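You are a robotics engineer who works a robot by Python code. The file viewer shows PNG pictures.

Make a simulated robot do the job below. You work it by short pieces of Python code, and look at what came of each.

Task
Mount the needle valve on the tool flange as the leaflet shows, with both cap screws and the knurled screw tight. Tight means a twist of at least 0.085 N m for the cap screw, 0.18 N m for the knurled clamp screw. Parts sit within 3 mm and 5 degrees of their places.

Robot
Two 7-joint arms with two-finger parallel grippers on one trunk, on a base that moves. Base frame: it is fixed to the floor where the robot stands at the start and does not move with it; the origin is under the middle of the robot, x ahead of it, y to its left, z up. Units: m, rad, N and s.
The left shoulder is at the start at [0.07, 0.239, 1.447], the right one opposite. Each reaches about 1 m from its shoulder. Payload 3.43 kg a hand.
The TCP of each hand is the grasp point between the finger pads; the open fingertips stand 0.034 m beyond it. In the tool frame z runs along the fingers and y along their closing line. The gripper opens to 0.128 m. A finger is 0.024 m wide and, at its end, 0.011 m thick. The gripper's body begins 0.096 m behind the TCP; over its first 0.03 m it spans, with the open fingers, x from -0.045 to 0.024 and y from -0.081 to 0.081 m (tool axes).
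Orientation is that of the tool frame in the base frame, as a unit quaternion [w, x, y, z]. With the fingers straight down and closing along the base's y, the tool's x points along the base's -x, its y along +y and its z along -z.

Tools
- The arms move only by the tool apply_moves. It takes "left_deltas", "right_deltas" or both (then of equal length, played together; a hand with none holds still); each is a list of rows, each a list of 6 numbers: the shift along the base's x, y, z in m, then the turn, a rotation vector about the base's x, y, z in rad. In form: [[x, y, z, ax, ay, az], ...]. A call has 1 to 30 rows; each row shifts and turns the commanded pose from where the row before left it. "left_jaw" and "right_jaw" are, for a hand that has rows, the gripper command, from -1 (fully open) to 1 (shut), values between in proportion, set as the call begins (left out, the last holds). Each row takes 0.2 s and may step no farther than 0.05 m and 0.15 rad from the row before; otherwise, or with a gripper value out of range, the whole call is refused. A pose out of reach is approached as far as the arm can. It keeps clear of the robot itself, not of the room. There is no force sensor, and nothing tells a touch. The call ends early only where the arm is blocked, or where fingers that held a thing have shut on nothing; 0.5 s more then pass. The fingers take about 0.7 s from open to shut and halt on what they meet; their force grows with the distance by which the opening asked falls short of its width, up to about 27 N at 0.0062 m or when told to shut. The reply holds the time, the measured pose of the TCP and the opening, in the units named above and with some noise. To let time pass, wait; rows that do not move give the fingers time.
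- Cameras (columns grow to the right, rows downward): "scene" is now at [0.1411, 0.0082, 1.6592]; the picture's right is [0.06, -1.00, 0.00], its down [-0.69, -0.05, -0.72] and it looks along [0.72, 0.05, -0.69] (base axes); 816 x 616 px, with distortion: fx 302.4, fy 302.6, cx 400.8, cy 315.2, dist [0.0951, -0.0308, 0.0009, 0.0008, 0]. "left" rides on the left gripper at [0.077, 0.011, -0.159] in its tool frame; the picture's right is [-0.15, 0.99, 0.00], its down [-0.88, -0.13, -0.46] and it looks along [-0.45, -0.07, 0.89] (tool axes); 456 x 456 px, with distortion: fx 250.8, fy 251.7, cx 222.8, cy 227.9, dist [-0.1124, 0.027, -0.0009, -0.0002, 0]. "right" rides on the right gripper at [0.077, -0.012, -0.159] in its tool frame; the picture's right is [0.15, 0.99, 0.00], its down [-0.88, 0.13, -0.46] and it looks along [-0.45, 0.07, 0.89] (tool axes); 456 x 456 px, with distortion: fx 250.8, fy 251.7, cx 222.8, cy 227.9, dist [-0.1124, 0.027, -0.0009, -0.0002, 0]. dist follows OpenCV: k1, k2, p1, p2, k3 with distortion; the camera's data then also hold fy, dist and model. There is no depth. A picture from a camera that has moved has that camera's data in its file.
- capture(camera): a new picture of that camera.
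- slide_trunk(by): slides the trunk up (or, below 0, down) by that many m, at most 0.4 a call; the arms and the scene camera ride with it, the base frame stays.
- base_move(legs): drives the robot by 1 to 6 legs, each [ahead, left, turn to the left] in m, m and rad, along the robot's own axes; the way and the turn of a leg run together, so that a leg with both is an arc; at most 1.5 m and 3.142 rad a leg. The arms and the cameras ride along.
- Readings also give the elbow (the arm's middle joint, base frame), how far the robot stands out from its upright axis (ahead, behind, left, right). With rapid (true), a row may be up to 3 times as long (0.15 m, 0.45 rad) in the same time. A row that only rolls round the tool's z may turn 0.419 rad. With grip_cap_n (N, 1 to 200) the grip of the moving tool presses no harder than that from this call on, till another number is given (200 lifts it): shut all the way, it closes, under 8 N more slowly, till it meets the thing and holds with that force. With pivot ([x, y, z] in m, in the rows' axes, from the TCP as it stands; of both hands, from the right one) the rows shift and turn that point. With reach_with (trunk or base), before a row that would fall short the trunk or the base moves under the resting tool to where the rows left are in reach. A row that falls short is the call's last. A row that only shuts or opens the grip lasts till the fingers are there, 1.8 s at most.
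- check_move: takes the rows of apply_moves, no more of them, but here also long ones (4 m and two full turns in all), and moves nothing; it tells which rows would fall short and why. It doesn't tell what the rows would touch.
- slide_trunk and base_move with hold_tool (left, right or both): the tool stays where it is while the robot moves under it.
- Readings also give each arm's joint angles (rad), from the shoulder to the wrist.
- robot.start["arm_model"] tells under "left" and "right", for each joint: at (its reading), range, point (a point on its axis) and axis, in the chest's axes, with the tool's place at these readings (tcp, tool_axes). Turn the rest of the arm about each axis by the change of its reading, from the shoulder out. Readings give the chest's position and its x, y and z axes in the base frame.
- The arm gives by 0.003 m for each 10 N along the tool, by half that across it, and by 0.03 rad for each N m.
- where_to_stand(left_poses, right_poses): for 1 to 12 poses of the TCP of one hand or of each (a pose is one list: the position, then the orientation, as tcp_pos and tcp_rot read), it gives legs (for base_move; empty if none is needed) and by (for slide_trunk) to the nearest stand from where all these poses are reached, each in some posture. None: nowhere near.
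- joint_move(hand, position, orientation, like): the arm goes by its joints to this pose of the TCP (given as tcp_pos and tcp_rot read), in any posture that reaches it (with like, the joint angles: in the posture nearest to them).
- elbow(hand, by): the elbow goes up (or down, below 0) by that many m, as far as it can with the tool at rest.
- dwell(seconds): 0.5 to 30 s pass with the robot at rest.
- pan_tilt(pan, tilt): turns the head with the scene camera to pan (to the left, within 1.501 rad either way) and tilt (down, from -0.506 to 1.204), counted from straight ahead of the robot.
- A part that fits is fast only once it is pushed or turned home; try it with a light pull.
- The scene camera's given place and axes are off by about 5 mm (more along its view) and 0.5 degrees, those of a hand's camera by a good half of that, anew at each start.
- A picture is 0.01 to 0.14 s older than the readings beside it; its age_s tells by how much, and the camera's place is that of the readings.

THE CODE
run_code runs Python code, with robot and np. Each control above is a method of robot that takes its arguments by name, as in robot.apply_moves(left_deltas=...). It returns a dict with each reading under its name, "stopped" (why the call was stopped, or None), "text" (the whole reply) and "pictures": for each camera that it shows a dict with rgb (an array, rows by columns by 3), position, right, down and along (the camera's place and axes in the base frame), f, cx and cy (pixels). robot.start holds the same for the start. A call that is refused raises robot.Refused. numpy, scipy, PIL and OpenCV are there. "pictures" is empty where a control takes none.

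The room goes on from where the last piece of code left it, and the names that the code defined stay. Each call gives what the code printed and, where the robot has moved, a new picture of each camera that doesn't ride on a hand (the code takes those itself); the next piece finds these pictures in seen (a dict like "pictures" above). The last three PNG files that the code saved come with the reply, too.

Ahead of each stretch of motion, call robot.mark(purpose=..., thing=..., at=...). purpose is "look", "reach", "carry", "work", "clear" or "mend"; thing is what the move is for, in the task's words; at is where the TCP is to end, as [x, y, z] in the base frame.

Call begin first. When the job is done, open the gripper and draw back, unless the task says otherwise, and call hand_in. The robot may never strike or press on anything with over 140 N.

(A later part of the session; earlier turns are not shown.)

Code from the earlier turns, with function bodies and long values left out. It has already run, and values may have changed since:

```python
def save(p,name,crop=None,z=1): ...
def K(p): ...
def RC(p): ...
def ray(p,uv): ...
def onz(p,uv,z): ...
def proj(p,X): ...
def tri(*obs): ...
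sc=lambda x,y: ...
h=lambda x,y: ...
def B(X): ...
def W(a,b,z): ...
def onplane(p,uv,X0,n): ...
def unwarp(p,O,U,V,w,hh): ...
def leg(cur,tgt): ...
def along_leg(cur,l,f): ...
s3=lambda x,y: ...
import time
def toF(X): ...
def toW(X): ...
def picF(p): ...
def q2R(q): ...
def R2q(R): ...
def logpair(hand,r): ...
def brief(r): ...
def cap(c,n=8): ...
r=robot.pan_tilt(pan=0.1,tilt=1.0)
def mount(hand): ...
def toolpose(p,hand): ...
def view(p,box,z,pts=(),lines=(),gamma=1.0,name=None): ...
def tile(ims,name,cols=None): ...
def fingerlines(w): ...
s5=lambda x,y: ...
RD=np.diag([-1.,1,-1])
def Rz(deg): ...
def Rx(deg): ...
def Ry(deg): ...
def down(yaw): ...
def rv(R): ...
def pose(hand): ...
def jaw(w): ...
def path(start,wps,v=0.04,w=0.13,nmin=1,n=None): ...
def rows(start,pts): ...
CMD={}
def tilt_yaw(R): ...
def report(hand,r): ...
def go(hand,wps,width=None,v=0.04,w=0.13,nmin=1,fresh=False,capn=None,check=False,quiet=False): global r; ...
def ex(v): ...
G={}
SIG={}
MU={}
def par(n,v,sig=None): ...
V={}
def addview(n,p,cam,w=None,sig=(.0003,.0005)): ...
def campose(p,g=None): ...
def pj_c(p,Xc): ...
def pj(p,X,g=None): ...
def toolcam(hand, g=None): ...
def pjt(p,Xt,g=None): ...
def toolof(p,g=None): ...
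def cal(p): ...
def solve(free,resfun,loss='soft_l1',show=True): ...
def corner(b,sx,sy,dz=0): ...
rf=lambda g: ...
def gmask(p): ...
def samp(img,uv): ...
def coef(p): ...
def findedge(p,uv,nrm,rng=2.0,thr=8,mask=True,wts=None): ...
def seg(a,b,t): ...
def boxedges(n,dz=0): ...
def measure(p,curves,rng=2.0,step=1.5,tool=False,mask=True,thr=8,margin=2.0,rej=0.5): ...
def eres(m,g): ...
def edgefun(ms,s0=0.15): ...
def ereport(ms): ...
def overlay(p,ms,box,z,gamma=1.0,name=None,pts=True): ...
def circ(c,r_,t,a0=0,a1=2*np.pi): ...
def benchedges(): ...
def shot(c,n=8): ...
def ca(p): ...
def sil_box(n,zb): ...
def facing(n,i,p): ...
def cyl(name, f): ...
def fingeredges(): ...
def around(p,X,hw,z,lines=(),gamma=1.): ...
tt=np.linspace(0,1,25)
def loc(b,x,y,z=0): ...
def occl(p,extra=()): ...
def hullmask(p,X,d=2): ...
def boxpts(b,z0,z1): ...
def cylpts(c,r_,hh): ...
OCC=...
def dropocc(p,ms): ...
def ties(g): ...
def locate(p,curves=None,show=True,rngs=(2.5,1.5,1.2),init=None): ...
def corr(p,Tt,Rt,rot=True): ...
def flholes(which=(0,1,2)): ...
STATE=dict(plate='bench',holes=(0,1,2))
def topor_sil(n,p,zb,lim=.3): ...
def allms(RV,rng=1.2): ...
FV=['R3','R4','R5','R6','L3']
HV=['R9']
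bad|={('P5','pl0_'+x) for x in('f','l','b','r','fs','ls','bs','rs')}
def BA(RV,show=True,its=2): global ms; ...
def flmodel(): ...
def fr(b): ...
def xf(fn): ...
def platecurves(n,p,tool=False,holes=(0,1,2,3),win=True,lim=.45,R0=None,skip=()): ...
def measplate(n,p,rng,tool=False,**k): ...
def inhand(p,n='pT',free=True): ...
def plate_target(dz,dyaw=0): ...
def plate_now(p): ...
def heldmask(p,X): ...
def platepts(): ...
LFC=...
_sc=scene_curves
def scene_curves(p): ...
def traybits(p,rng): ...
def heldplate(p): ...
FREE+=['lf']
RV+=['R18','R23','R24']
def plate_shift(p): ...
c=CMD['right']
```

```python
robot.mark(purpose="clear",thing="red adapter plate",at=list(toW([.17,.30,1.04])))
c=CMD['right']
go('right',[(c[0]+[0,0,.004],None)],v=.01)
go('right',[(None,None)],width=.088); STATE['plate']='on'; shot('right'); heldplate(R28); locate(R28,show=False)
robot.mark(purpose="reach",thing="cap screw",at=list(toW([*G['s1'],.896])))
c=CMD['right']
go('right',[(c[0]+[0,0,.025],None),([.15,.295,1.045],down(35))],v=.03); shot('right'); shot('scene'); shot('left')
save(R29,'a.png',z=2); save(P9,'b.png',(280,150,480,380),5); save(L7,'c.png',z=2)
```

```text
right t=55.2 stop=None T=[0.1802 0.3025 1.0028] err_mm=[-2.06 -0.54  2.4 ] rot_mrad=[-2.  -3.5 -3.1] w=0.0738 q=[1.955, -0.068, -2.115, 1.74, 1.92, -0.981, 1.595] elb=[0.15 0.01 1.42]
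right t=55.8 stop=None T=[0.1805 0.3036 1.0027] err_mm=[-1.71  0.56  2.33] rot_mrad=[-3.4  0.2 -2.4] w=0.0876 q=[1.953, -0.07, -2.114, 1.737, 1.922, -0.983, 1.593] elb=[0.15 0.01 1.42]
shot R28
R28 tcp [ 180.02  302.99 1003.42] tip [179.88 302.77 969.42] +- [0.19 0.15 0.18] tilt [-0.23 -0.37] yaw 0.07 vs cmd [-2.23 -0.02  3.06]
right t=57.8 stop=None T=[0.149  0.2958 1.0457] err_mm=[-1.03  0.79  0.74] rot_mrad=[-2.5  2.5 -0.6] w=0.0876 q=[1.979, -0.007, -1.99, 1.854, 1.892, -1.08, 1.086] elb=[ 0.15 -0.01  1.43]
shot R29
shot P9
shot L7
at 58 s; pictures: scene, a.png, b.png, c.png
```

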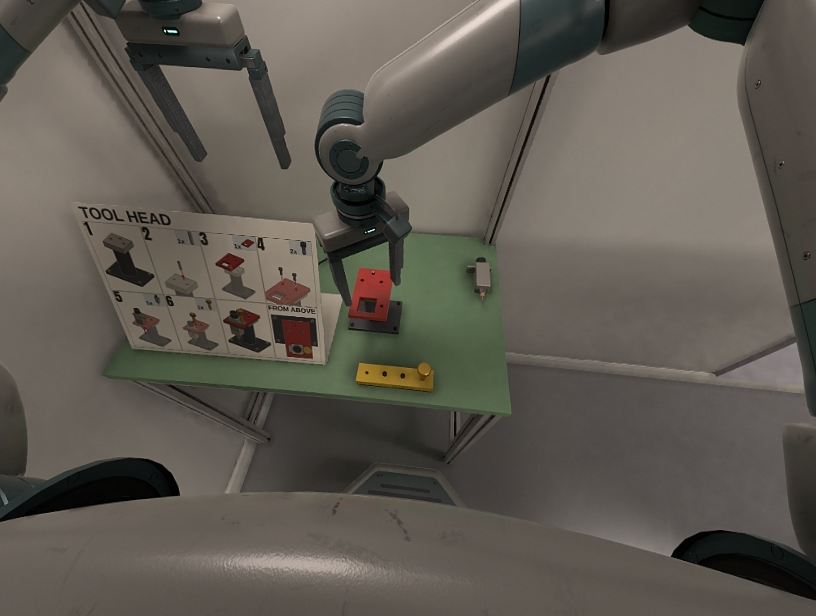

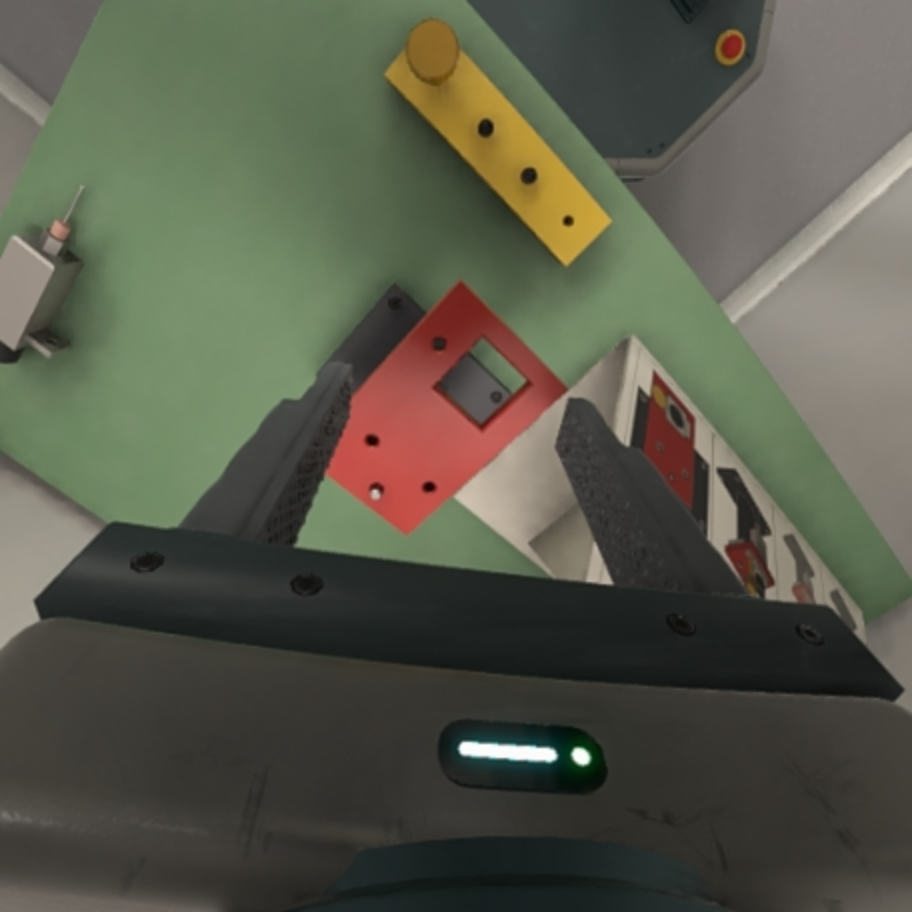

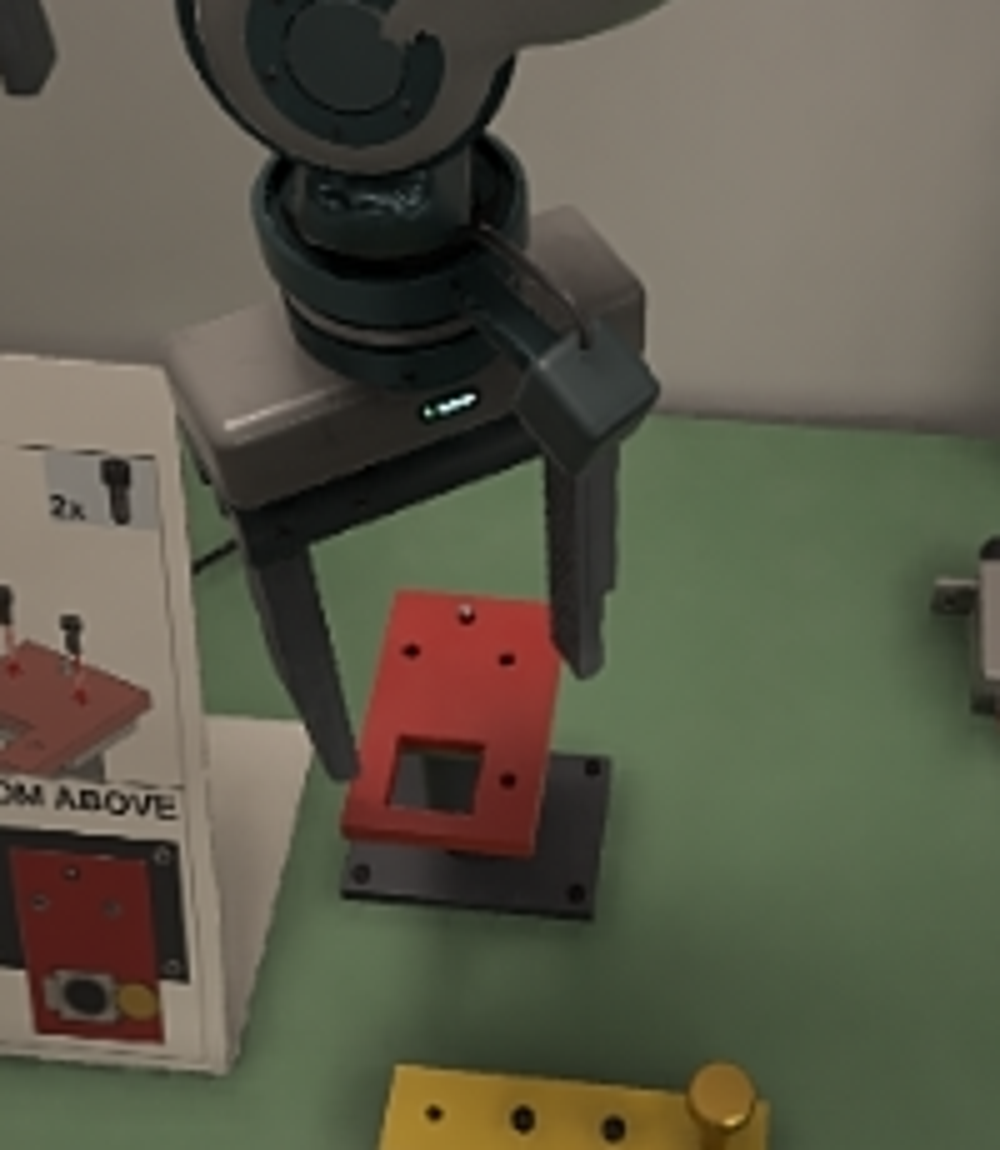

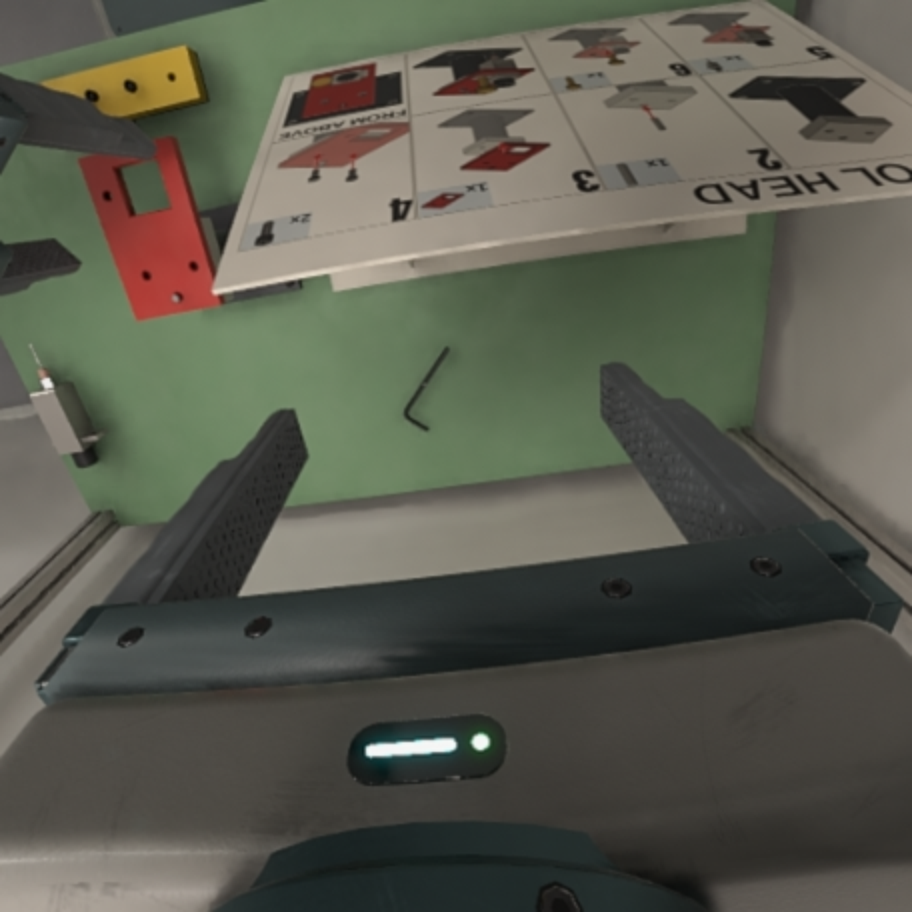

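```python
par('pF',[G['fl'][0],G['fl'][1],.9755,G['fl'][3],0,0],[.002,.002,.003,.02,.01,.01])
def platehull():
    o,R=fr(G['pF']); return o+np.array([[x,y,z] for x in np.linspace(.032,-.088,8) for y in np.linspace(.032,-.042,5) for z in(0,-.01)])@R.T
OCC['plate']=(platehull,('bp','lf','tray','bf','br','s1','s2'))
OCC['leaf']=(OCC['leaf'][0],('bp','fl','tray','pF'))
def dropocc(p,ms):
    st=p.setdefault('state',dict(STATE))
    for on,(f,who) in OCC.items():
        if on=='plate' and st['plate']!='on': continue
        if on in('kn','valve') and not st.get(on,True): continue
        mk=None
        for m in ms:
            if m['tool'] or not m['name'].startswith(who): continue
            if mk is None: mk=hullmask(p,f())
            k=mk[m['e'][:,1].round().astype(int),m['e'][:,0].round().astype(int)]==0
            for a in('t','e','n'): m[a]=m[a][k]
    return [m for m in ms if len(m['t'])>5 and (p['name'],m['name']) not in bad]
def scene_curves(p):
    cu=_sc(p)
    if p['cam']!='scene': cu=cu+LFC
    if p['state']['plate']=='on': cu=cu+[c for c in platecurves('pF',p,holes=(),win=False)[0] if c[0] not in('pF_ols','pF_obs')]
    return cu
bad|={(v,n) for v in('L2','L3','L5','L6','L7') for n in('lf_r','lf_b')}
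R28.pop('mask')
locate(R29,show=False); locate(L7,init=L6,show=False); locate(P9,show=False); locate(R28,show=False)
SIG['PD'][:]=[1e-5,.001,1e-5,.001,.002]
for it in range(3):
    ms=[]
    for p in(R28,R29,L7,P9): ms+=dropocc(p,measure(p,scene_curves(p),rng=2 if it==0 else 1.2)+(traybits(p,1.2) if p['cam']=='right' else []))
    if it:
        for m in ms: m['w']=1/np.sqrt(1+np.mean(eres(m,G)**2)/.3**2)
    o=solve(['pF','PD','v_R28','v_R29','v_L7','v_P9'],edgefun(ms),show=it==2)
ereport(ms); print(G['fl']*1e3)
```

```text
R29 tcp [ 147.86  294.93 1046.56] tip [ 147.73  294.75 1012.56] +- [0.18 0.13 0.13] tilt [-0.22 -0.3 ] yaw 34.82 vs cmd [-2.14 -0.07  1.56]
L7 tcp [ 270.48  511.33 1202.75] tip [ 270.43  511.28 1168.75] +- [0.28 0.31 0.41] tilt [-0.08 -0.1 ] yaw 0.35 vs cmd None
R28 tcp [ 179.68  302.45 1003.51] tip [179.61 302.31 969.51] +- [0.15 0.06 0.15] tilt [-0.12 -0.24] yaw 0.02 vs cmd [-2.57 -0.57  3.15]
pF [201.26 306.6  975.65   0.43   2.29  -1.15] +- [0.23 0.14 0.31 1.22 3.48 2.75]
PD [ 32.   -87.58  32.   -42.     8.  ] +- [0.01 0.21 0.01 0.15 2.  ]
v_R28 [ 0.67 -0.67 -0.95 -2.21 -3.3  -0.89] +- [0.23 0.37 0.24 1.33 0.54 0.62]
v_R29 [ 1.14 -0.18 -1.53  2.79 -2.46  0.63] +- [0.3  0.35 0.2  1.05 0.66 0.64]
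v_L7 [-0.21  0.34 -0.4  -0.25 -0.59 -3.73] +- [0.62 0.51 0.55 1.21 1.17 1.14]
v_P9 [ 0.04  0.06  0.    0.39 -0.06 -0.89] +- [0.67 0.65 0.38 0.97 0.99 1.02]

R28: tray_f(85) -0.03/0.13  tray_l(26) +0.05/0.10  tray_r(9) +0.05/0.05  bf(62) +0.01/0.20  br(9) +0.04/0.08  lf_r(58) +0.06/0.18  pF_ol(91) -0.03/0.14  pF_ob(51) +0.01/0.09  pF_or(89) -0.02/0.20  s1T(14) -0.04/0.09  s1B(14) -0.03/0.08  s2T(14) -0.04/0.06  s2B(14) -0.01/0.08  
R29: tray_f(70) +0.00/0.08  tray_l(18) +0.05/0.05  tray_r(10) -0.03/0.04  bp_fs(10) -0.05/0.12  bp_rs(28) +0.16/0.09  bf(153) +0.12/0.17  br(37) +0.07/0.14  lf_r(11) +0.52/0.28  lf_b(20) -0.03/0.04  pF_ol(52) +0.09/0.29  pF_ob(28) +0.01/0.06  s1T(11) +0.09/0.05  s1B(11) -0.10/0.08  s2T(11) +0.02/0.11  s2B(11) +0.08/0.09  
L7: tray_f(45) +0.04/0.05  tray_l(15) -0.00/0.08  tray_b(26) +0.07/0.18  bp_fs(7) +0.07/0.13  bp_bs(19) +0.04/0.10  bf(61) -0.00/0.08  pF_of(11) -0.07/0.22  pF_ol(44) +0.01/0.09  pF_ob(25) -0.05/0.10  pF_or(55) +0.01/0.07  
P9: tray_f(44) -0.02/0.13  tray_l(9) +0.03/0.14  tray_b(34) +0.04/0.14  tray_r(9) -0.11/0.12  bp_fs(31) -0.05/0.13  bp_bs(6) -0.13/0.11  bp_rs(18) -0.11/0.14  br(27) -0.11/0.15  pF_of(21) +0.07/0.16  pF_ol(24) -0.09/0.13  pF_ob(18) +0.03/0.08  
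[201.3006 306.1812 965.1513   5.6528  32.0451  32.0407]
at 58 s; pictures: none, as the robot has not moved
```

```python
G['PD'][:]=[.032,-.0878,.032,-.042,.01]; MU['PD'][:]=G['PD']; G['pF'][4:]=0
s1=np.r_[G['s1'],G['tray'][2]]; s2=np.r_[G['s2'],G['tray'][2]]
go('right',[([.06,.268,1.02],down(80)),(s1+[.002,.0015,.054],down(90.3))],width=.022); shot('right'); locate(R30,show=False)
go('right',[corr(R30,s1+[0,0,.0352],down(90.3))],v=.012); shot('right'); T,Rm=locate(R31); print(Rm.T@(s1-T))
tile([view(p,(195,165,265,235),10,gamma=.6,lines=[pj(p,circ(s1,.00425,tt)),pj(p,circ(s1+[0,0,.005],.00425,tt))]) for p in(R30,R31)],'a.png')
```

```text
right t=60.3 stop=None T=[0.0466 0.2628 0.9164] err_mm=[-2.47 -1.48  1.62] rot_mrad=[-3.2  0.4  0.7] w=0.022 q=[1.785, -0.077, -2.142, 2.117, 1.445, -0.963, 0.6] elb=[0.17 0.02 1.35]
shot R30
R30 tcp [ 47.   262.59 916.82] tip [ 46.97 262.44 882.82] +- [0.04 0.04 0.08] tilt [-0.06 -0.25] yaw 90.35 vs cmd [-2.1  -1.67  2.07]
right t=61.3 stop=None T=[0.0472 0.2649 0.8967] err_mm=[-2.03  0.46  2.81] rot_mrad=[-1.1  2.9 -0.9] w=0.022 q=[1.745, -0.084, -2.168, 2.098, 1.4, -0.955, 0.613] elb=[0.17 0.02 1.33]
shot R31

R31: tray_f(44) -0.02/0.10  tray_l(12) -0.19/0.11  tray_b(70) -0.03/0.10  tray_r(36) +0.07/0.10  bp_fs(66) +0.02/0.10  bp_bs(36) +0.03/0.11  bp_rs(62) -0.14/0.13  bf(36) +0.11/0.14  pF_ors(14) +0.09/0.16  s1T(16) -0.13/0.19  s1B(15) +0.07/0.16  s2T(18) -0.14/0.08  s2B(17) +0.03/0.12  
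v [ 0.91 -0.24 -1.19  5.02  1.15 -1.43]
R31 tcp [ 46.81 263.2  897.15] tip [ 46.75 263.13 863.15] +- [0.04 0.04 0.11] tilt [-0.11 -0.12] yaw 90.28 vs cmd [-2.39 -1.22  3.28]
[ 0.0004 -0.0004  0.0364]
at 61 s; pictures: scene, a.png
```

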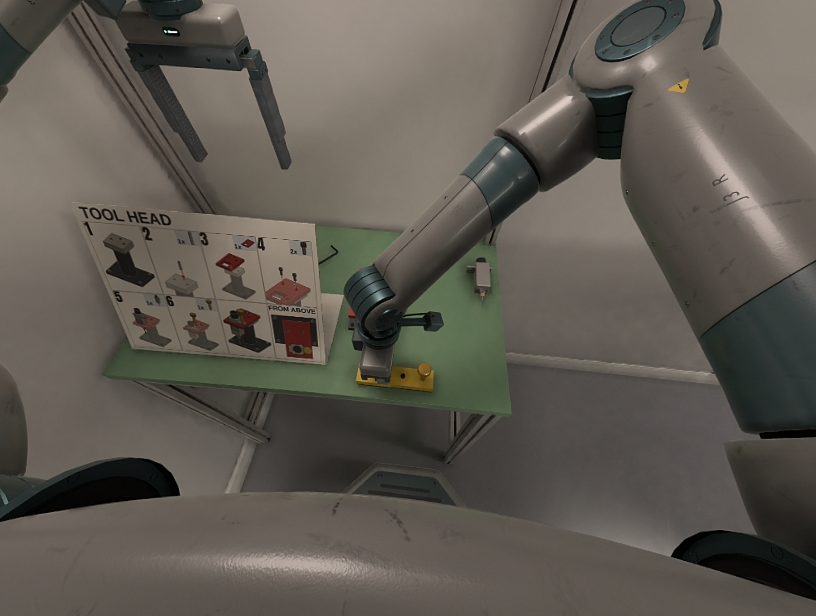

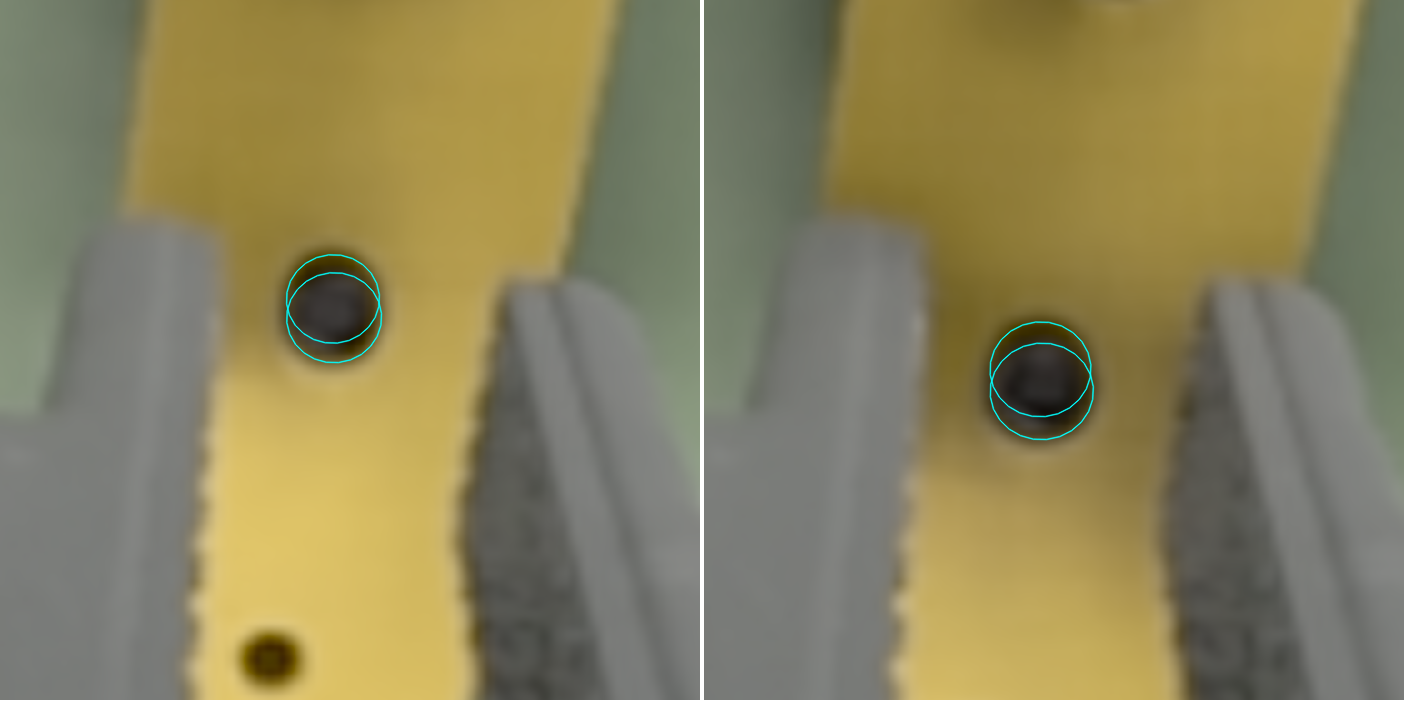

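```python
go('right',[corr(R31,s1+[0,0,.0348],down(90.3),rot=False)],v=.012); shot('right'); T,Rm=locate(R32,show=False); print(Rm.T@(s1-T))
```

```text
right t=62.5 stop=None T=[0.0459 0.2634 0.8955] err_mm=[-3.59 -0.61  3.24] rot_mrad=[-0.5  2.2  0.3] w=0.022 q=[1.742, -0.084, -2.171, 2.098, 1.395, -0.955, 0.616] elb=[0.17 0.02 1.33]
shot R32
R32 tcp [ 47.18 262.85 895.11] tip [ 47.17 262.86 861.11] +- [0.04 0.04 0.1 ] tilt [-0.02  0.  ] yaw 90.24 vs cmd [-2.31 -1.12  2.84]
[0.0001 0.0001 0.0344]
at 63 s; pictures: scene
```

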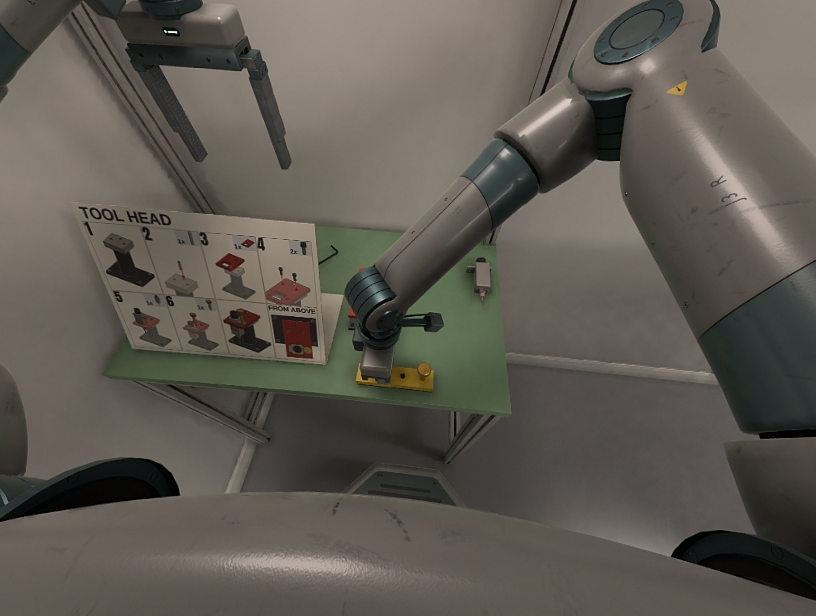

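```python
go('right',[(None,None)],width=0); STATE['s1']=False; shot('right'); T,Rm=locate(R33,show=False); print(Rm.T@(s1-T)); SIN=Rm.T@(s1-T)
HR=(loc(G['fl'],0,-.02)+loc(G['pF'],0,-.02))/2; HR[2]=G['pF'][2]; HL=(loc(G['fl'],0,.02)+loc(G['pF'],0,.02))/2; HL[2]=G['pF'][2]; print(HR,HL)
robot.mark(purpose="carry",thing="cap screw",at=list(toW(HR+[0,0,.04])))
def roll(R,deg): return R@Rz(-deg)   # deg>0: counter-clockwise from above
def gotry(hand,wps,w=.3,**k):
    try: return go(hand,wps,w=w,**k)
    except robot.Refused as e:
        print('refused',e); return go(hand,wps,w=.14,**k)
c=CMD['right']
if .005<r['right_gripper_width']<.011:
    gotry('right',[(c[0]+[0,0,.03],None),([.06,.266,1.02],roll(c[1],70)),([.09,.272,1.043],roll(c[1],90)),(HR+[.002,.001,.062],roll(c[1],155))],v=.03)
    shot('right'); locate(R34); save(R34,'a.png',z=2)
    tile([view(p,(205,175,255,225),14,gamma=.6) for p in(R33,R34)],'b.png')
```

```text
right t=63.1 stop=None T=[0.0462 0.2649 0.8947] err_mm=[-3.32  0.96  2.39] rot_mrad=[-3.9  2.4 -1.1] w=0.009 q=[1.742, -0.087, -2.169, 2.093, 1.398, -0.956, 0.614] elb=[0.17 0.02 1.33]
shot R33
R33 tcp [ 47.34 263.87 894.85] tip [ 47.39 263.72 860.85] +- [0.04 0.04 0.15] tilt [ 0.08 -0.27] yaw 90.2 vs cmd [-2.15 -0.1   2.59]
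[0.001  0.0003 0.0341]
[0.2013 0.2864 0.9756] [0.2012 0.3264 0.9756]
refused row 3 steps farther than a row can; nothing moved
right t=68.1 stop=None T=[0.2016 0.2867 1.0394] err_mm=[-1.73 -0.73  1.75] rot_mrad=[-3.3  0.6  2.3] w=0.0089 q=[1.815, 0.066, -1.862, 1.728, 1.773, -1.264, -2.686] elb=[ 0.17 -0.04  1.37]
shot R34

R34: tray_f(51) -0.01/0.08  tray_b(18) +0.03/0.08  bp_fs(15) +0.46/0.16  bp_ls(34) -0.90/0.13  bp_bs(7) -0.79/0.30  bf(78) -0.19/0.12  lf_r(81) -0.37/0.11  lf_b(53) +0.03/0.09  pF_of(47) +0.02/0.13  pF_ob(50) +0.23/0.14  pF_or(23) +0.02/0.15  s2T(7) +0.08/0.12  s2B(7) +0.16/0.06  
v [-1.    0.64 -0.42  1.55  2.99  1.77]
R34 tcp [ 200.73  286.81 1039.89] tip [ 200.89  286.87 1005.89] +- [0.09 0.16 0.18] tilt [0.28 0.09] yaw -114.65 vs cmd [-2.62 -0.58  2.24]
at 68 s; pictures: scene, a.png, b.png
```

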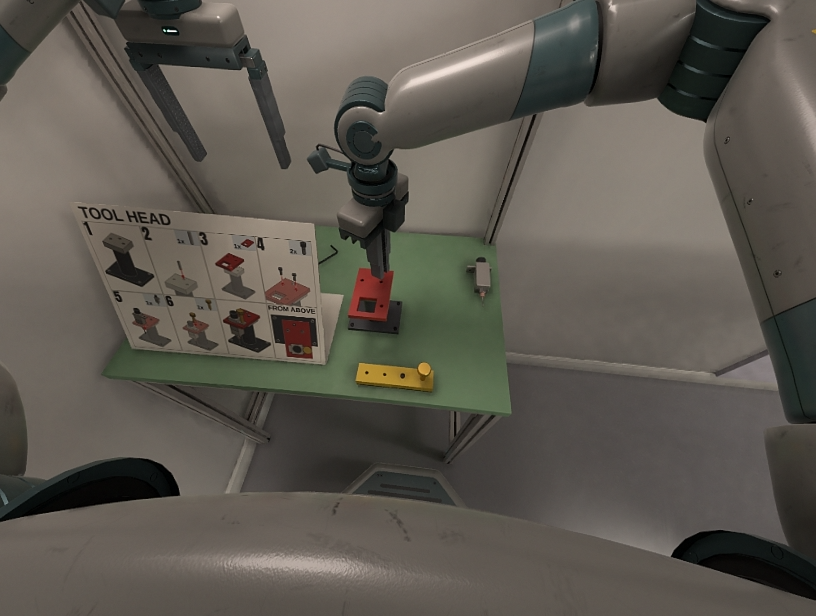

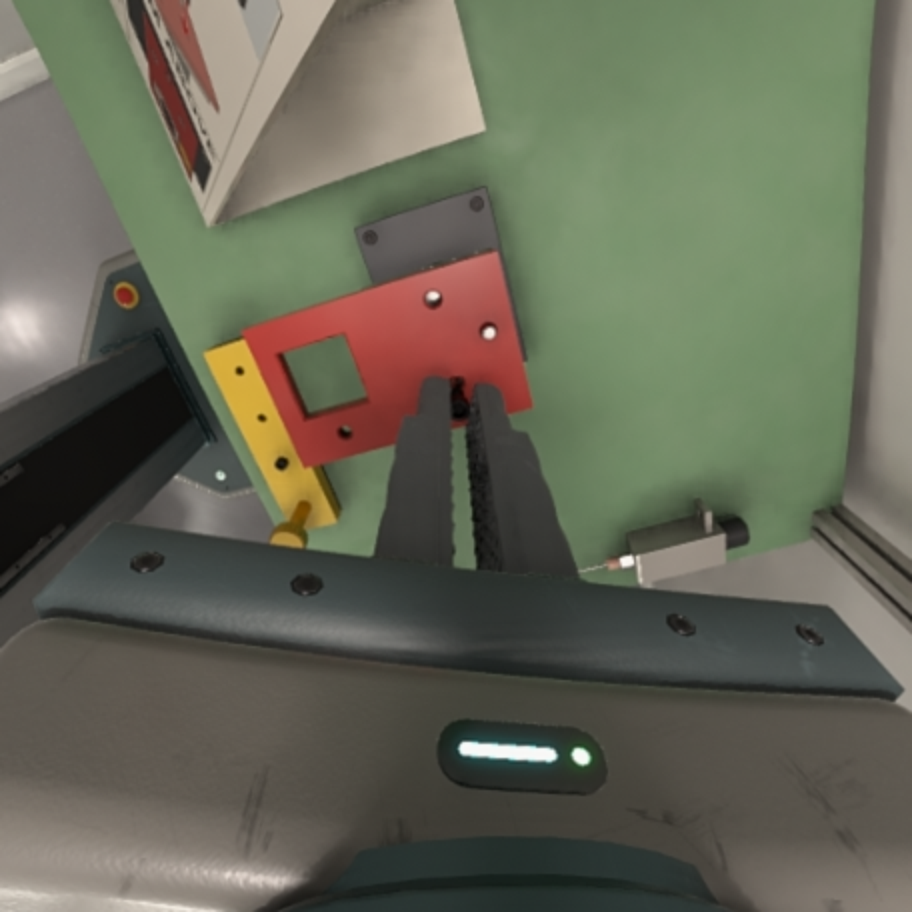

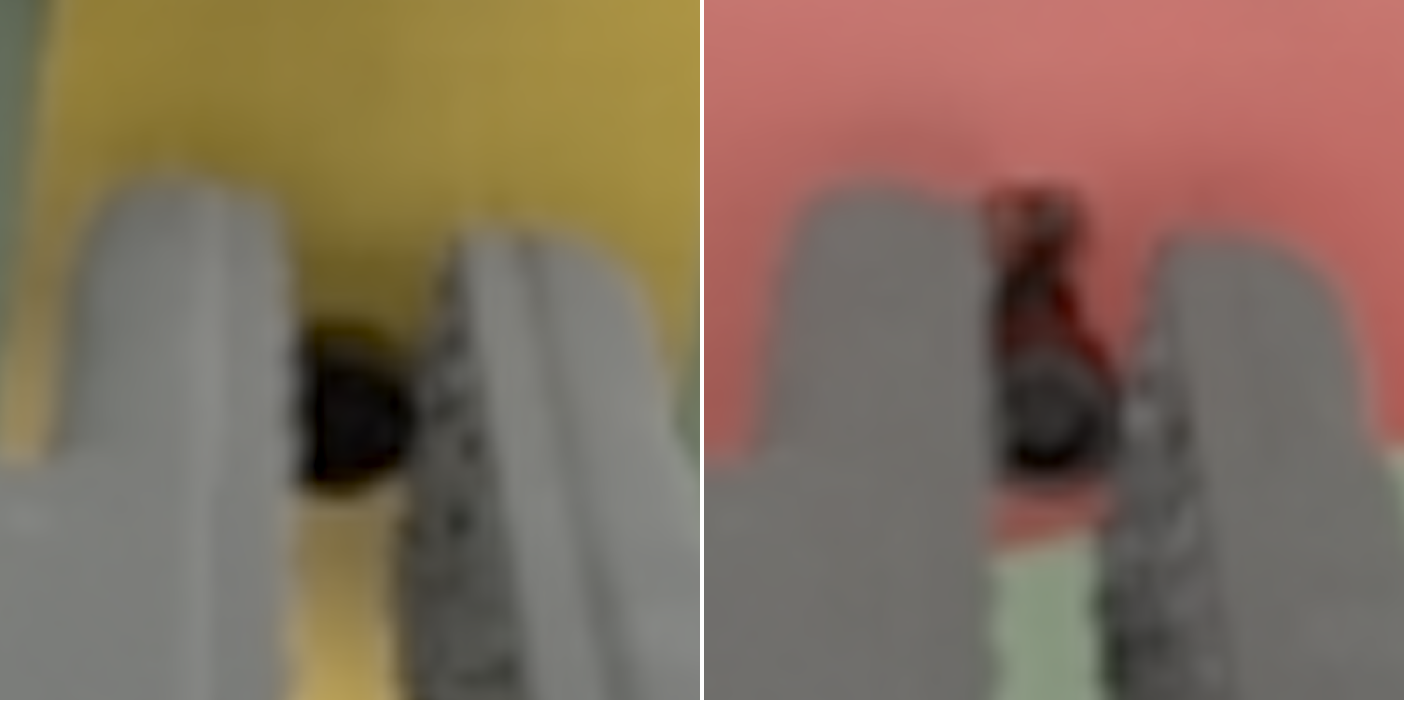

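```python
def allms(RV,rng=1.2):
    ms=[]
    for v in RV:
        p=V[v]; m_=measure(p,scene_curves(p),rng=rng)
        if v[0]=='R': m_+=traybits(p,rng)
        if v in HV: m_+=measure(p,flholes(p['state']['holes']),rng=rng,margin=.3,step=1)
        if v in FV: m_+=[m for m in measure(p,fingeredges(),tool=True,rng=1.2) if p['w']>.05 or not m['name'].endswith('-1')]
        ms+=dropocc(p,m_)
    return ms
overlay(R34,R34['ms'],(80,20,300,300),4.5,name='a.png')
G0={k:v.copy() for k,v in G.items()}
FREE+=['pF']; RV+=['R28','R29','R30','R34','L7']; t0=time.time(); BA(RV,its=3); print(time.time()-t0)
```

```text
1.14 0.02 0.06]
fl [201.31 306.12 965.24   5.73  32.01  32.01] +- [0.25 0.27 0.59 1.13 0.04 0.05]
bp [201.29 306.13 848.76   5.72  44.92  59.91] +- [0.26 0.27 0.62 1.15 0.05 0.05]
bench [  4.28   1.81 840.56   5.84] +- [0.43 0.39 0.63 1.12]
fin [11.7  34.15  0.59] +- [0.22 0.47 0.07]
s1 [ 47.31 262.8 ] +- [0.27 0.28]
s2 [ 47.44 224.92] +- [0.28 0.28]
sh [4.63 4.88] +- [0.02 0.15]
pl0 [ 407.8   318.22  849.75 1794.18   59.84   36.95] +- [0.36 0.4  0.64 1.69 0.08 0.08]
hr [19.7  20.05  3.39] +- [0.18 0.11 0.06]
lf [254.06 397.31 842.49  10.08] +- [0.31 0.34 0.66 1.45]
pF [201.61 306.62 975.41   1.09   2.97   1.35] +- [0.25 0.26 0.59 1.47 2.76 2.19]
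v_R3 [ 0.41 -1.03  0.18  2.08 -0.72  1.15] +- [0.37 0.38 0.29 0.99 1.   0.9 ]
v_R4 [-0.51  0.02  0.38  1.56 -3.19  0.31] +- [0.31 0.38 0.27 1.25 0.89 0.84]
v_R5 [-0.28 -0.28  0.14  1.81 -0.25 -0.57] +- [0.27 0.3  0.23 1.   0.85 0.79]
v_R6 [-1.15 -0.6   0.07  0.69 -0.2  -0.05] +- [0.29 0.36 0.24 1.3  0.99 0.85]
v_R8 [ 0.61 -0.21 -0.14  1.67 -1.62  0.88] +- [0.31 0.4  0.28 1.75 1.14 0.92]
v_R9 [-0.05 -0.    0.58  0.27  3.09 -0.89] +- [0.28 0.3  0.24 1.02 0.8  0.77]
v_L2 [ 0.19  0.09  0.64 -2.94 -2.03 -2.98] +- [0.56 0.58 0.5  1.55 1.48 1.46]
v_L3 [-0.13  0.48 -0.05  0.49 -1.23 -2.87] +- [0.58 0.48 0.45 1.59 1.57 1.74]
v_P5 [ 0.02 -0.02  0.06  0.26 -0.05 -0.48] +- [0.69 0.69 0.7  2.88 2.88 2.88]
v_R10 [-0.07 -0.49 -0.02  0.4   0.86  1.03] +- [0.29 0.43 0.26 1.33 0.81 0.77]
v_R18 [ 0.12 -0.08  0.   -0.08  3.09  1.45] +- [0.32 0.35 0.27 1.03 0.83 0.79]
v_R23 [ 0.71 -0.06  0.01 -0.1   1.7  -0.09] +- [0.41 0.38 0.33 1.15 1.17 1.01]
v_R24 [ 0.49  0.21 -0.29 -2.08  0.64 -0.43] +- [0.4  0.47 0.32 1.56 0.94 1.12]
v_R28 [ 0.53 -0.45 -0.71 -1.77 -2.77 -0.9 ] +- [0.3  0.39 0.29 1.42 0.84 0.89]
v_R29 [ 0.67  0.09 -1.17  3.42 -1.37  0.99] +- [0.35 0.42 0.29 1.34 0.97 0.92]
v_R30 [-0.18 -0.19 -0.53 -1.17  0.62  0.03] +- [0.28 0.34 0.25 1.34 1.03 0.85]
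v_R34 [-0.38  0.27 -0.2   1.01  1.66  0.74] +- [0.4  0.47 0.34 1.38 1.16 0.94]
v_L7 [-0.05  0.57 -0.24  0.09 -0.73 -3.74] +- [0.57 0.5  0.54 1.65 1.62 1.52]
w_R3 [-0.01] +- [0.09]
w_R4 [0.08] +- [0.08]
w_R5 [-0.03] +- [0.08]
w_R6 [-0.] +- [0.09]
w_L3 [-0.02] +- [0.1]

R3: tray_f(55) -0.00/0.09  tray_l(19) +0.03/0.06  fl_f(29) +0.03/0.11  fl_b(21) +0.04/0.09  fl_r(29) +0.02/0.08  bp_fs(43) +0.18/0.11  bp_bs(12) +0.05/0.13  bp_rs(34) -0.05/0.08  bf(97) -0.08/0.18  br(99) -0.16/0.17  pl0_l(20) +0.11/0.09  pl0_ls(20) -0.02/0.08  lf_r(38) -0.04/0.18  s1T(10) +0.04/0.06  s1B(10) +0.06/0.04  s2T(10) +0.09/0.04  s2B(10) +0.05/0.05  ftip1(11) +0.05/0.10  ffar1(30) -0.10/0.10  ftip-1(11) -0.00/0.16  ffar-1(28) -0.03/0.10  
R4: tray_f(64) +0.04/0.06  tray_l(17) +0.02/0.07  tray_r(20) -0.03/0.06  fl_f(30) +0.02/0.08  fl_r(30) -0.03/0.07  bp_fs(32) -0.04/0.05  bp_bs(22) +0.05/0.09  bp_rs(34) +0.07/0.07  bf(174) +0.07/0.18  br(44) +0.03/0.10  s1T(10) +0.13/0.06  s1B(10) -0.00/0.07  s2T(10) +0.07/0.06  s2B(10) +0.08/0.09  ftip1(11) +0.08/0.12  ffar1(25) +0.06/0.14  ftip-1(11) +0.05/0.15  ffar-1(25) -0.02/0.24  
R5: tray_f(72) -0.01/0.11  tray_l(7) -0.16/0.07  tray_b(96) +0.02/0.09  tray_r(23) -0.04/0.10  fl_f(34) +0.00/0.08  fl_b(21) -0.02/0.07  fl_r(42) -0.05/0.13  bp_fs(48) -0.10/0.09  bp_ls(16) +0.09/0.16  bp_bs(24) -0.04/0.10  bp_rs(43) +0.04/0.11  bf(64) +0.11/0.18  pl0_l(41) -0.06/0.05  pl0_ls(45) +0.06/0.06  pl0_b(6) -0.06/0.13  lf_r(17) -0.15/0.20  s1T(11) +0.13/0.05  s1B(11) -0.02/0.15  s2T(12) +0.09/0.11  s2B(12) +0.11/0.06  ftip1(11) -0.18/0.12  ffar1(26) +0.07/0.12  
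R6: tray_f(87) -0.01/0.10  tray_l(9) -0.21/0.12  tray_b(111) -0.04/0.11  tray_r(9) -0.13/0.18  fl_f(50) -0.02/0.09  bp_fs(74) -0.10/0.11  bp_ls(41) -0.01/0.15  bp_bs(31) +0.02/0.10  bp_rs(55) -0.05/0.15  bf(37) +0.05/0.13  lf_r(73) +0.06/0.12  s1T(15) -0.10/0.06  s1B(15) -0.02/0.12  s2T(17) -0.08/0.06  s2B(17) -0.16/0.12  ftip1(11) -0.14/0.10  ffar1(26) +0.12/0.17  
R8: tray_f(93) -0.04/0.10  tray_b(124) -0.08/0.11  bp_fs(82) -0.12/0.10  bp_ls(45) -0.06/0.22  bp_bs(9) -0.06/0.11  bp_rs(60) -0.06/0.16  bf(35) -0.03/0.12  s1T(18) -0.17/0.05  s1B(17) -0.09/0.12  s2T(20) -0.15/0.08  s2B(19) -0.27/0.08  
R9: tray_f(64) -0.02/0.09  tray_l(15) +0.11/0.10  tray_r(14) +0.07/0.19  fl_l(38) +0.06/0.12  fl_b(39) +0.09/0.14  fl_r(43) +0.03/0.13  bp_fs(42) +0.23/0.13  bp_bs(18) +0.15/0.18  bp_rs(41) +0.15/0.18  bf(89) -0.07/0.11  pl0_f(29) -0.05/0.13  pl0_l(57) -0.05/0.09  pl0_ls(56) -0.00/0.09  pl0_b(26) +0.03/0.06  pl0_r(53) -0.08/0.07  lf_b(21) -0.06/0.06  s1T(10) +0.11/0.06  s1B(9) +0.10/0.07  s2T(10) +0.09/0.04  s2B(10) +0.08/0.08  flh0(20) +0.27/0.19  flh1(17) -0.02/0.20  flh2(19) -0.21/0.23  
L2: tray_b(33) -0.04/0.11  fl_f(18) -0.05/0.12  fl_l(14) -0.05/0.08  fl_r(14) +0.08/0.07  bp_fs(30) -0.03/0.10  bp_ls(19) +0.14/0.18  bp_bs(10) -0.10/0.19  bp_rs(14) -0.05/0.16  br(33) -0.00/0.12  
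L3: tray_f(44) +0.11/0.07  tray_b(51) +0.02/0.11  fl_f(23) -0.05/0.13  fl_b(14) -0.15/0.15  fl_r(21) -0.01/0.08  bp_fs(21) -0.00/0.08  bp_bs(19) +0.13/0.12  bf(64) -0.06/0.08  pl0_r(13) -0.02/0.07  ftip1(11) -0.06/0.06  ffar1(28) +0.04/0.06  ftip-1(10) -0.04/0.06  ffar-1(29) +0.05/0.13  
P5: tray_f(44) +0.00/0.13  tray_l(9) -0.06/0.13  tray_b(34) -0.01/0.15  tray_r(9) -0.11/0.11  fl_f(18) +0.06/0.13  fl_l(13) -0.04/0.13  fl_b(17) +0.06/0.12  bp_fs(30) -0.10/0.11  bp_ls(14) +0.08/0.16  bp_bs(8) -0.16/0.12  bp_rs(18) -0.00/0.13  br(42) -0.05/0.13  
R10: tray_f(65) +0.09/0.09  tray_l(14) -0.05/0.06  tray_b(86) +0.07/0.10  tray_r(17) +0.04/0.09  fl_f(28) -0.07/0.10  fl_b(7) -0.07/0.25  bp_fs(19) +0.09/0.10  bp_bs(33) +0.04/0.21  bp_rs(41) -0.17/0.18  bf(76) -0.10/0.17  pl0_f(33) +0.04/0.10  pl0_b(29) +0.01/0.07  pl0_r(58) +0.01/0.07  lf_r(15) +0.07/0.32  s1T(9) +0.09/0.08  s1B(9) +0.11/0.07  s2T(10) +0.01/0.09  s2B(10) +0.12/0.05  
R18: tray_f(60) +0.02/0.05  tray_l(12) -0.02/0.08  tray_b(80) +0.13/0.09  tray_r(9) -0.02/0.09  fl_f(20) +0.01/0.09  fl_b(15) +0.10/0.09  fl_r(38) +0.00/0.11  bp_fs(16) +0.04/0.07  bp_ls(15) +0.09/0.13  bp_bs(55) -0.13/0.07  bp_rs(40) +0.06/0.16  bf(33) -0.38/0.26  pl0_f(36) -0.00/0.06  pl0_r(59) +0.06/0.07  lf_r(21) +0.03/0.12  lf_b(30) +0.08/0.11  s1T(8) +0.01/0.09  s1B(8) +0.12/0.06  s2T(9) -0.03/0.07  s2B(9) +0.18/0.07  
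R23: fl_f(49) -0.01/0.11  fl_l(38) -0.00/0.09  bp_fs(13) +0.01/0.09  bp_rs(41) +0.01/0.12  lf_r(87) -0.01/0.13  lf_b(73) -0.00/0.11  
R24: tray_f(80) -0.01/0.12  tray_l(24) +0.08/0.10  tray_r(8) +0.07/0.03  bp_fs(20) +0.04/0.11  bf(78) -0.01/0.19  br(14) +0.04/0.15  lf_r(56) +0.04/0.17  s1T(13) +0.05/0.07  s1B(13) -0.02/0.07  s2T(13) -0.06/0.11  s2B(13) +0.05/0.05  
R28: tray_f(85) -0.03/0.12  tray_l(26) +0.05/0.10  tray_r(9) +0.04/0.05  bf(62) +0.01/0.20  br(9) +0.03/0.08  lf_r(58) +0.06/0.18  pF_ol(91) -0.01/0.14  pF_ob(51) +0.00/0.09  pF_or(89) +0.00/0.18  s1T(14) -0.05/0.10  s1B(13) -0.01/0.07  s2T(14) -0.03/0.06  s2B(14) -0.02/0.07  
R29: tray_f(70) +0.01/0.08  tray_l(18) +0.05/0.05  tray_r(10) -0.03/0.03  bp_fs(11) -0.05/0.12  bp_rs(28) +0.13/0.09  bf(153) +0.12/0.17  br(37) +0.06/0.15  lf_r(11) +0.48/0.28  lf_b(20) -0.07/0.05  pF_ol(53) +0.11/0.30  pF_ob(28) -0.02/0.05  s1T(11) +0.08/0.05  s1B(11) -0.09/0.07  s2T(11) +0.03/0.11  s2B(11) +0.08/0.08  
R30: tray_f(45) -0.04/0.09  tray_l(12) -0.05/0.07  tray_b(68) -0.02/0.11  tray_r(32) +0.05/0.08  bp_fs(67) -0.05/0.09  bp_bs(33) -0.03/0.09  bp_rs(57) -0.08/0.13  bf(37) +0.17/0.12  pF_ofs(6) +0.09/0.30  pF_or(65) -0.06/0.11  pF_ors(69) +0.09/0.12  s1T(14) -0.01/0.17  s1B(14) +0.00/0.12  s2T(16) -0.13/0.10  s2B(16) -0.04/0.07  
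R34: tray_f(51) -0.01/0.08  tray_b(18) +0.06/0.08  bp_fs(15) +0.40/0.16  bp_ls(41) -0.78/0.17  bp_bs(10) -0.91/0.12  bf(78) -0.17/0.12  lf_r(81) -0.25/0.10  lf_b(53) +0.03/0.09  pF_of(46) +0.06/0.09  pF_ob(50) +0.17/0.14  pF_or(23) +0.01/0.15  s2T(7) +0.11/0.11  s2B(7) +0.15/0.06  
L7: tray_f(45) +0.05/0.05  tray_l(15) +0.00/0.08  tray_b(26) +0.06/0.17  bp_fs(8) +0.06/0.14  bp_bs(19) +0.09/0.10  bf(61) -0.00/0.10  pF_of(11) -0.12/0.22  pF_ol(44) +0.02/0.09  pF_ob(25) -0.13/0.09  pF_or(55) +0.03/0.07  
26.558524131774902
at 68 s; pictures: a.png
```

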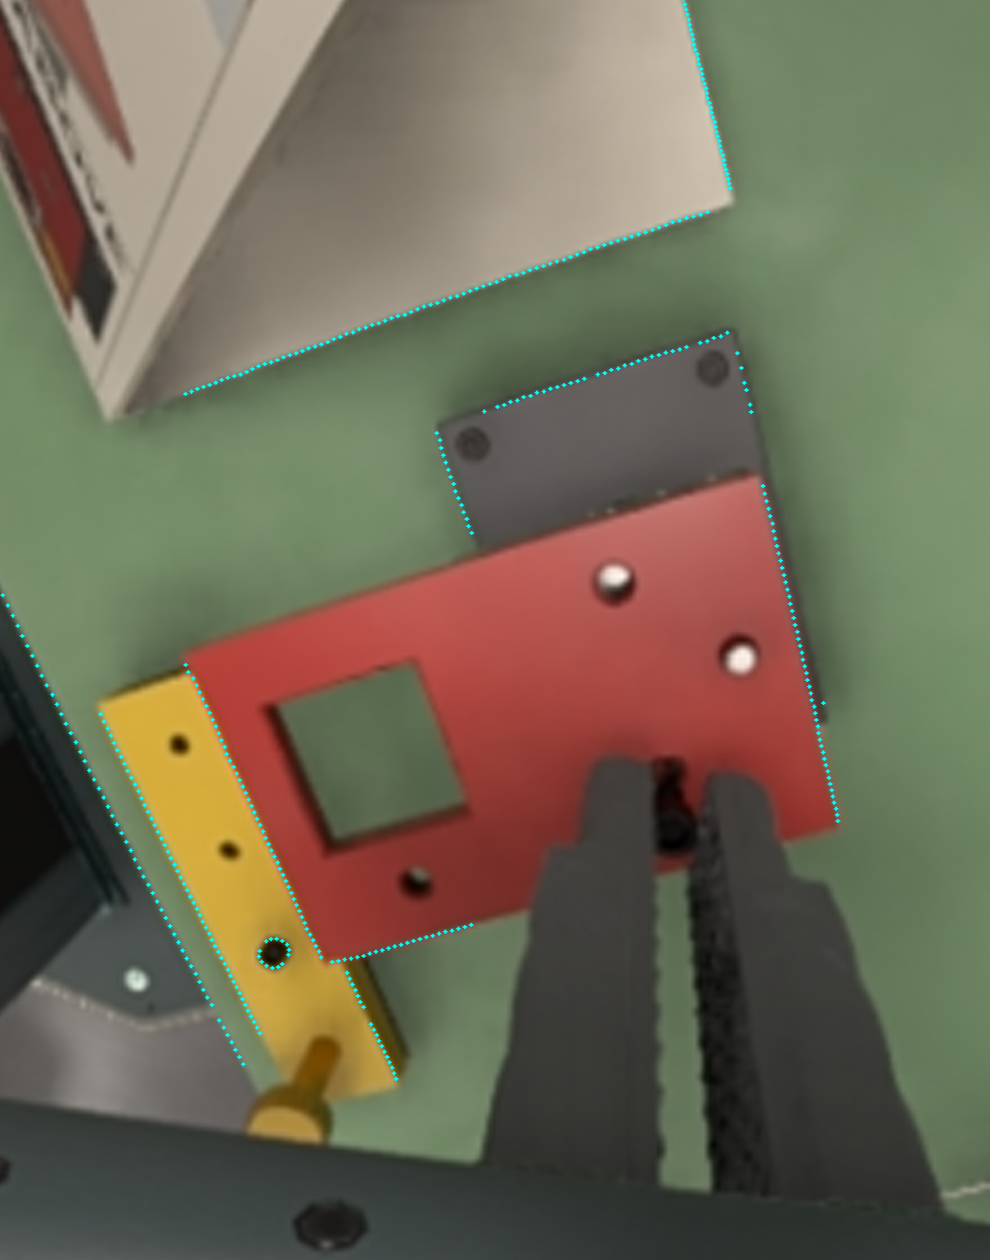

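```python
def scene_curves(p):
    cu=[c for c in _sc(p) if not(c[0].startswith('bp') and 0<facing('bp','flbr'.index(c[0][3]),p)<0.12)]
    if p['cam']!='scene': cu=cu+LFC
    if p['state']['plate']=='on':
        cu=cu+[c for c in platecurves('pF',p,holes=(),win=False)[0] if c[0] not in('pF_ols','pF_obs')]
        if p['state'].get('win',True): cu=cu+[c for c in platecurves('pF',p,holes=(),lim=100)[0] if '_w' in c[0]]
    return cu
FREE+=['PW']; BA(RV,its=2,show=False); print(G['PW'],G['pF'],G['fl'],G['m_right'])
s1=np.r_[G['s1'],G['tray'][2]]; s2=np.r_[G['s2'],G['tray'][2]]
T,Rm=locate(R33,show=False); SIN=Rm.T@(s1-T); print(SIN)
HR=(loc(G['fl'],0,-.02)+loc(G['pF'],0,-.02))/2; HR[2]=G['pF'][2]; HL=(loc(G['fl'],0,.02)+loc(G['pF'],0,.02))/2; HL[2]=G['pF'][2]; print(HR,HL)
T,Rm=locate(R34); print(Rm.T@(HR-T))
def scrlines(p,c,L=.016): return [pjt(p,circ(c+[0,0,-.005],.0045,tt)),pjt(p,circ(c,.0045,tt)),pjt(p,circ(c+[0,0,L],.0025,tt))]
tile([view(R33,(215,180,245,215),20,gamma=.6,lines=scrlines(R33,SIN)[:2]),view(R34,(215,180,245,215),20,gamma=.6,lines=scrlines(R34,SIN)+[pj(R34,circ(HR,.0035,tt))]),view(R34,(215,180,245,215),20,gamma=.5)],'a.png')
tile([view(R27,(380,255,456,325),10,gamma=.7),around(R34,HL+[.01,-.01,0],25,14,[circ(HL,.0035,tt),circ(loc(G['fl'],.02,0,.015),.003,tt)])],'b.png')
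```

```text
[-0.0597 -0.0002  0.017   0.0174] [0.2016 0.3067 0.9753 0.0006 0.0023 0.0019] [0.2013 0.3061 0.9652 0.0056 0.032  0.032 ] [-0.0055  0.0013 -0.001  -0.0024  0.0031 -0.0043]
R33 tcp [ 47.5  263.91 894.83] tip [ 47.54 263.83 860.83] +- [0.04 0.04 0.15] tilt [ 0.06 -0.14] yaw 90.18 vs cmd [-1.99 -0.06  2.57]
[0.001  0.0003 0.034 ]
[0.2015 0.2864 0.9753] [0.2014 0.3264 0.9753]

R34: tray_f(51) +0.00/0.07  tray_b(18) +0.03/0.08  bp_fs(15) +0.50/0.16  bp_ls(41) -0.75/0.17  bp_bs(8) +0.23/0.15  bf(78) -0.12/0.11  lf_r(81) -0.16/0.10  lf_b(53) +0.12/0.09  pF_of(47) +0.00/0.12  pF_ob(50) +0.08/0.15  pF_or(23) +0.06/0.15  pF_wl(18) +0.07/0.34  pF_wb(22) -0.02/0.18  s2T(7) +0.13/0.14  s2B(7) +0.14/0.07  
v [-0.06  0.36  0.23  1.43  0.38  0.71]
R34 tcp [ 201.16  286.61 1039.18] tip [ 201.23  286.69 1005.18] +- [0.06 0.12 0.16] tilt [0.13 0.13] yaw -114.66 vs cmd [-2.19 -0.78  1.53]
[-0.0002  0.0004  0.0638]
R34 origin 205 133;
at 68 s; pictures: a.png, b.png
```

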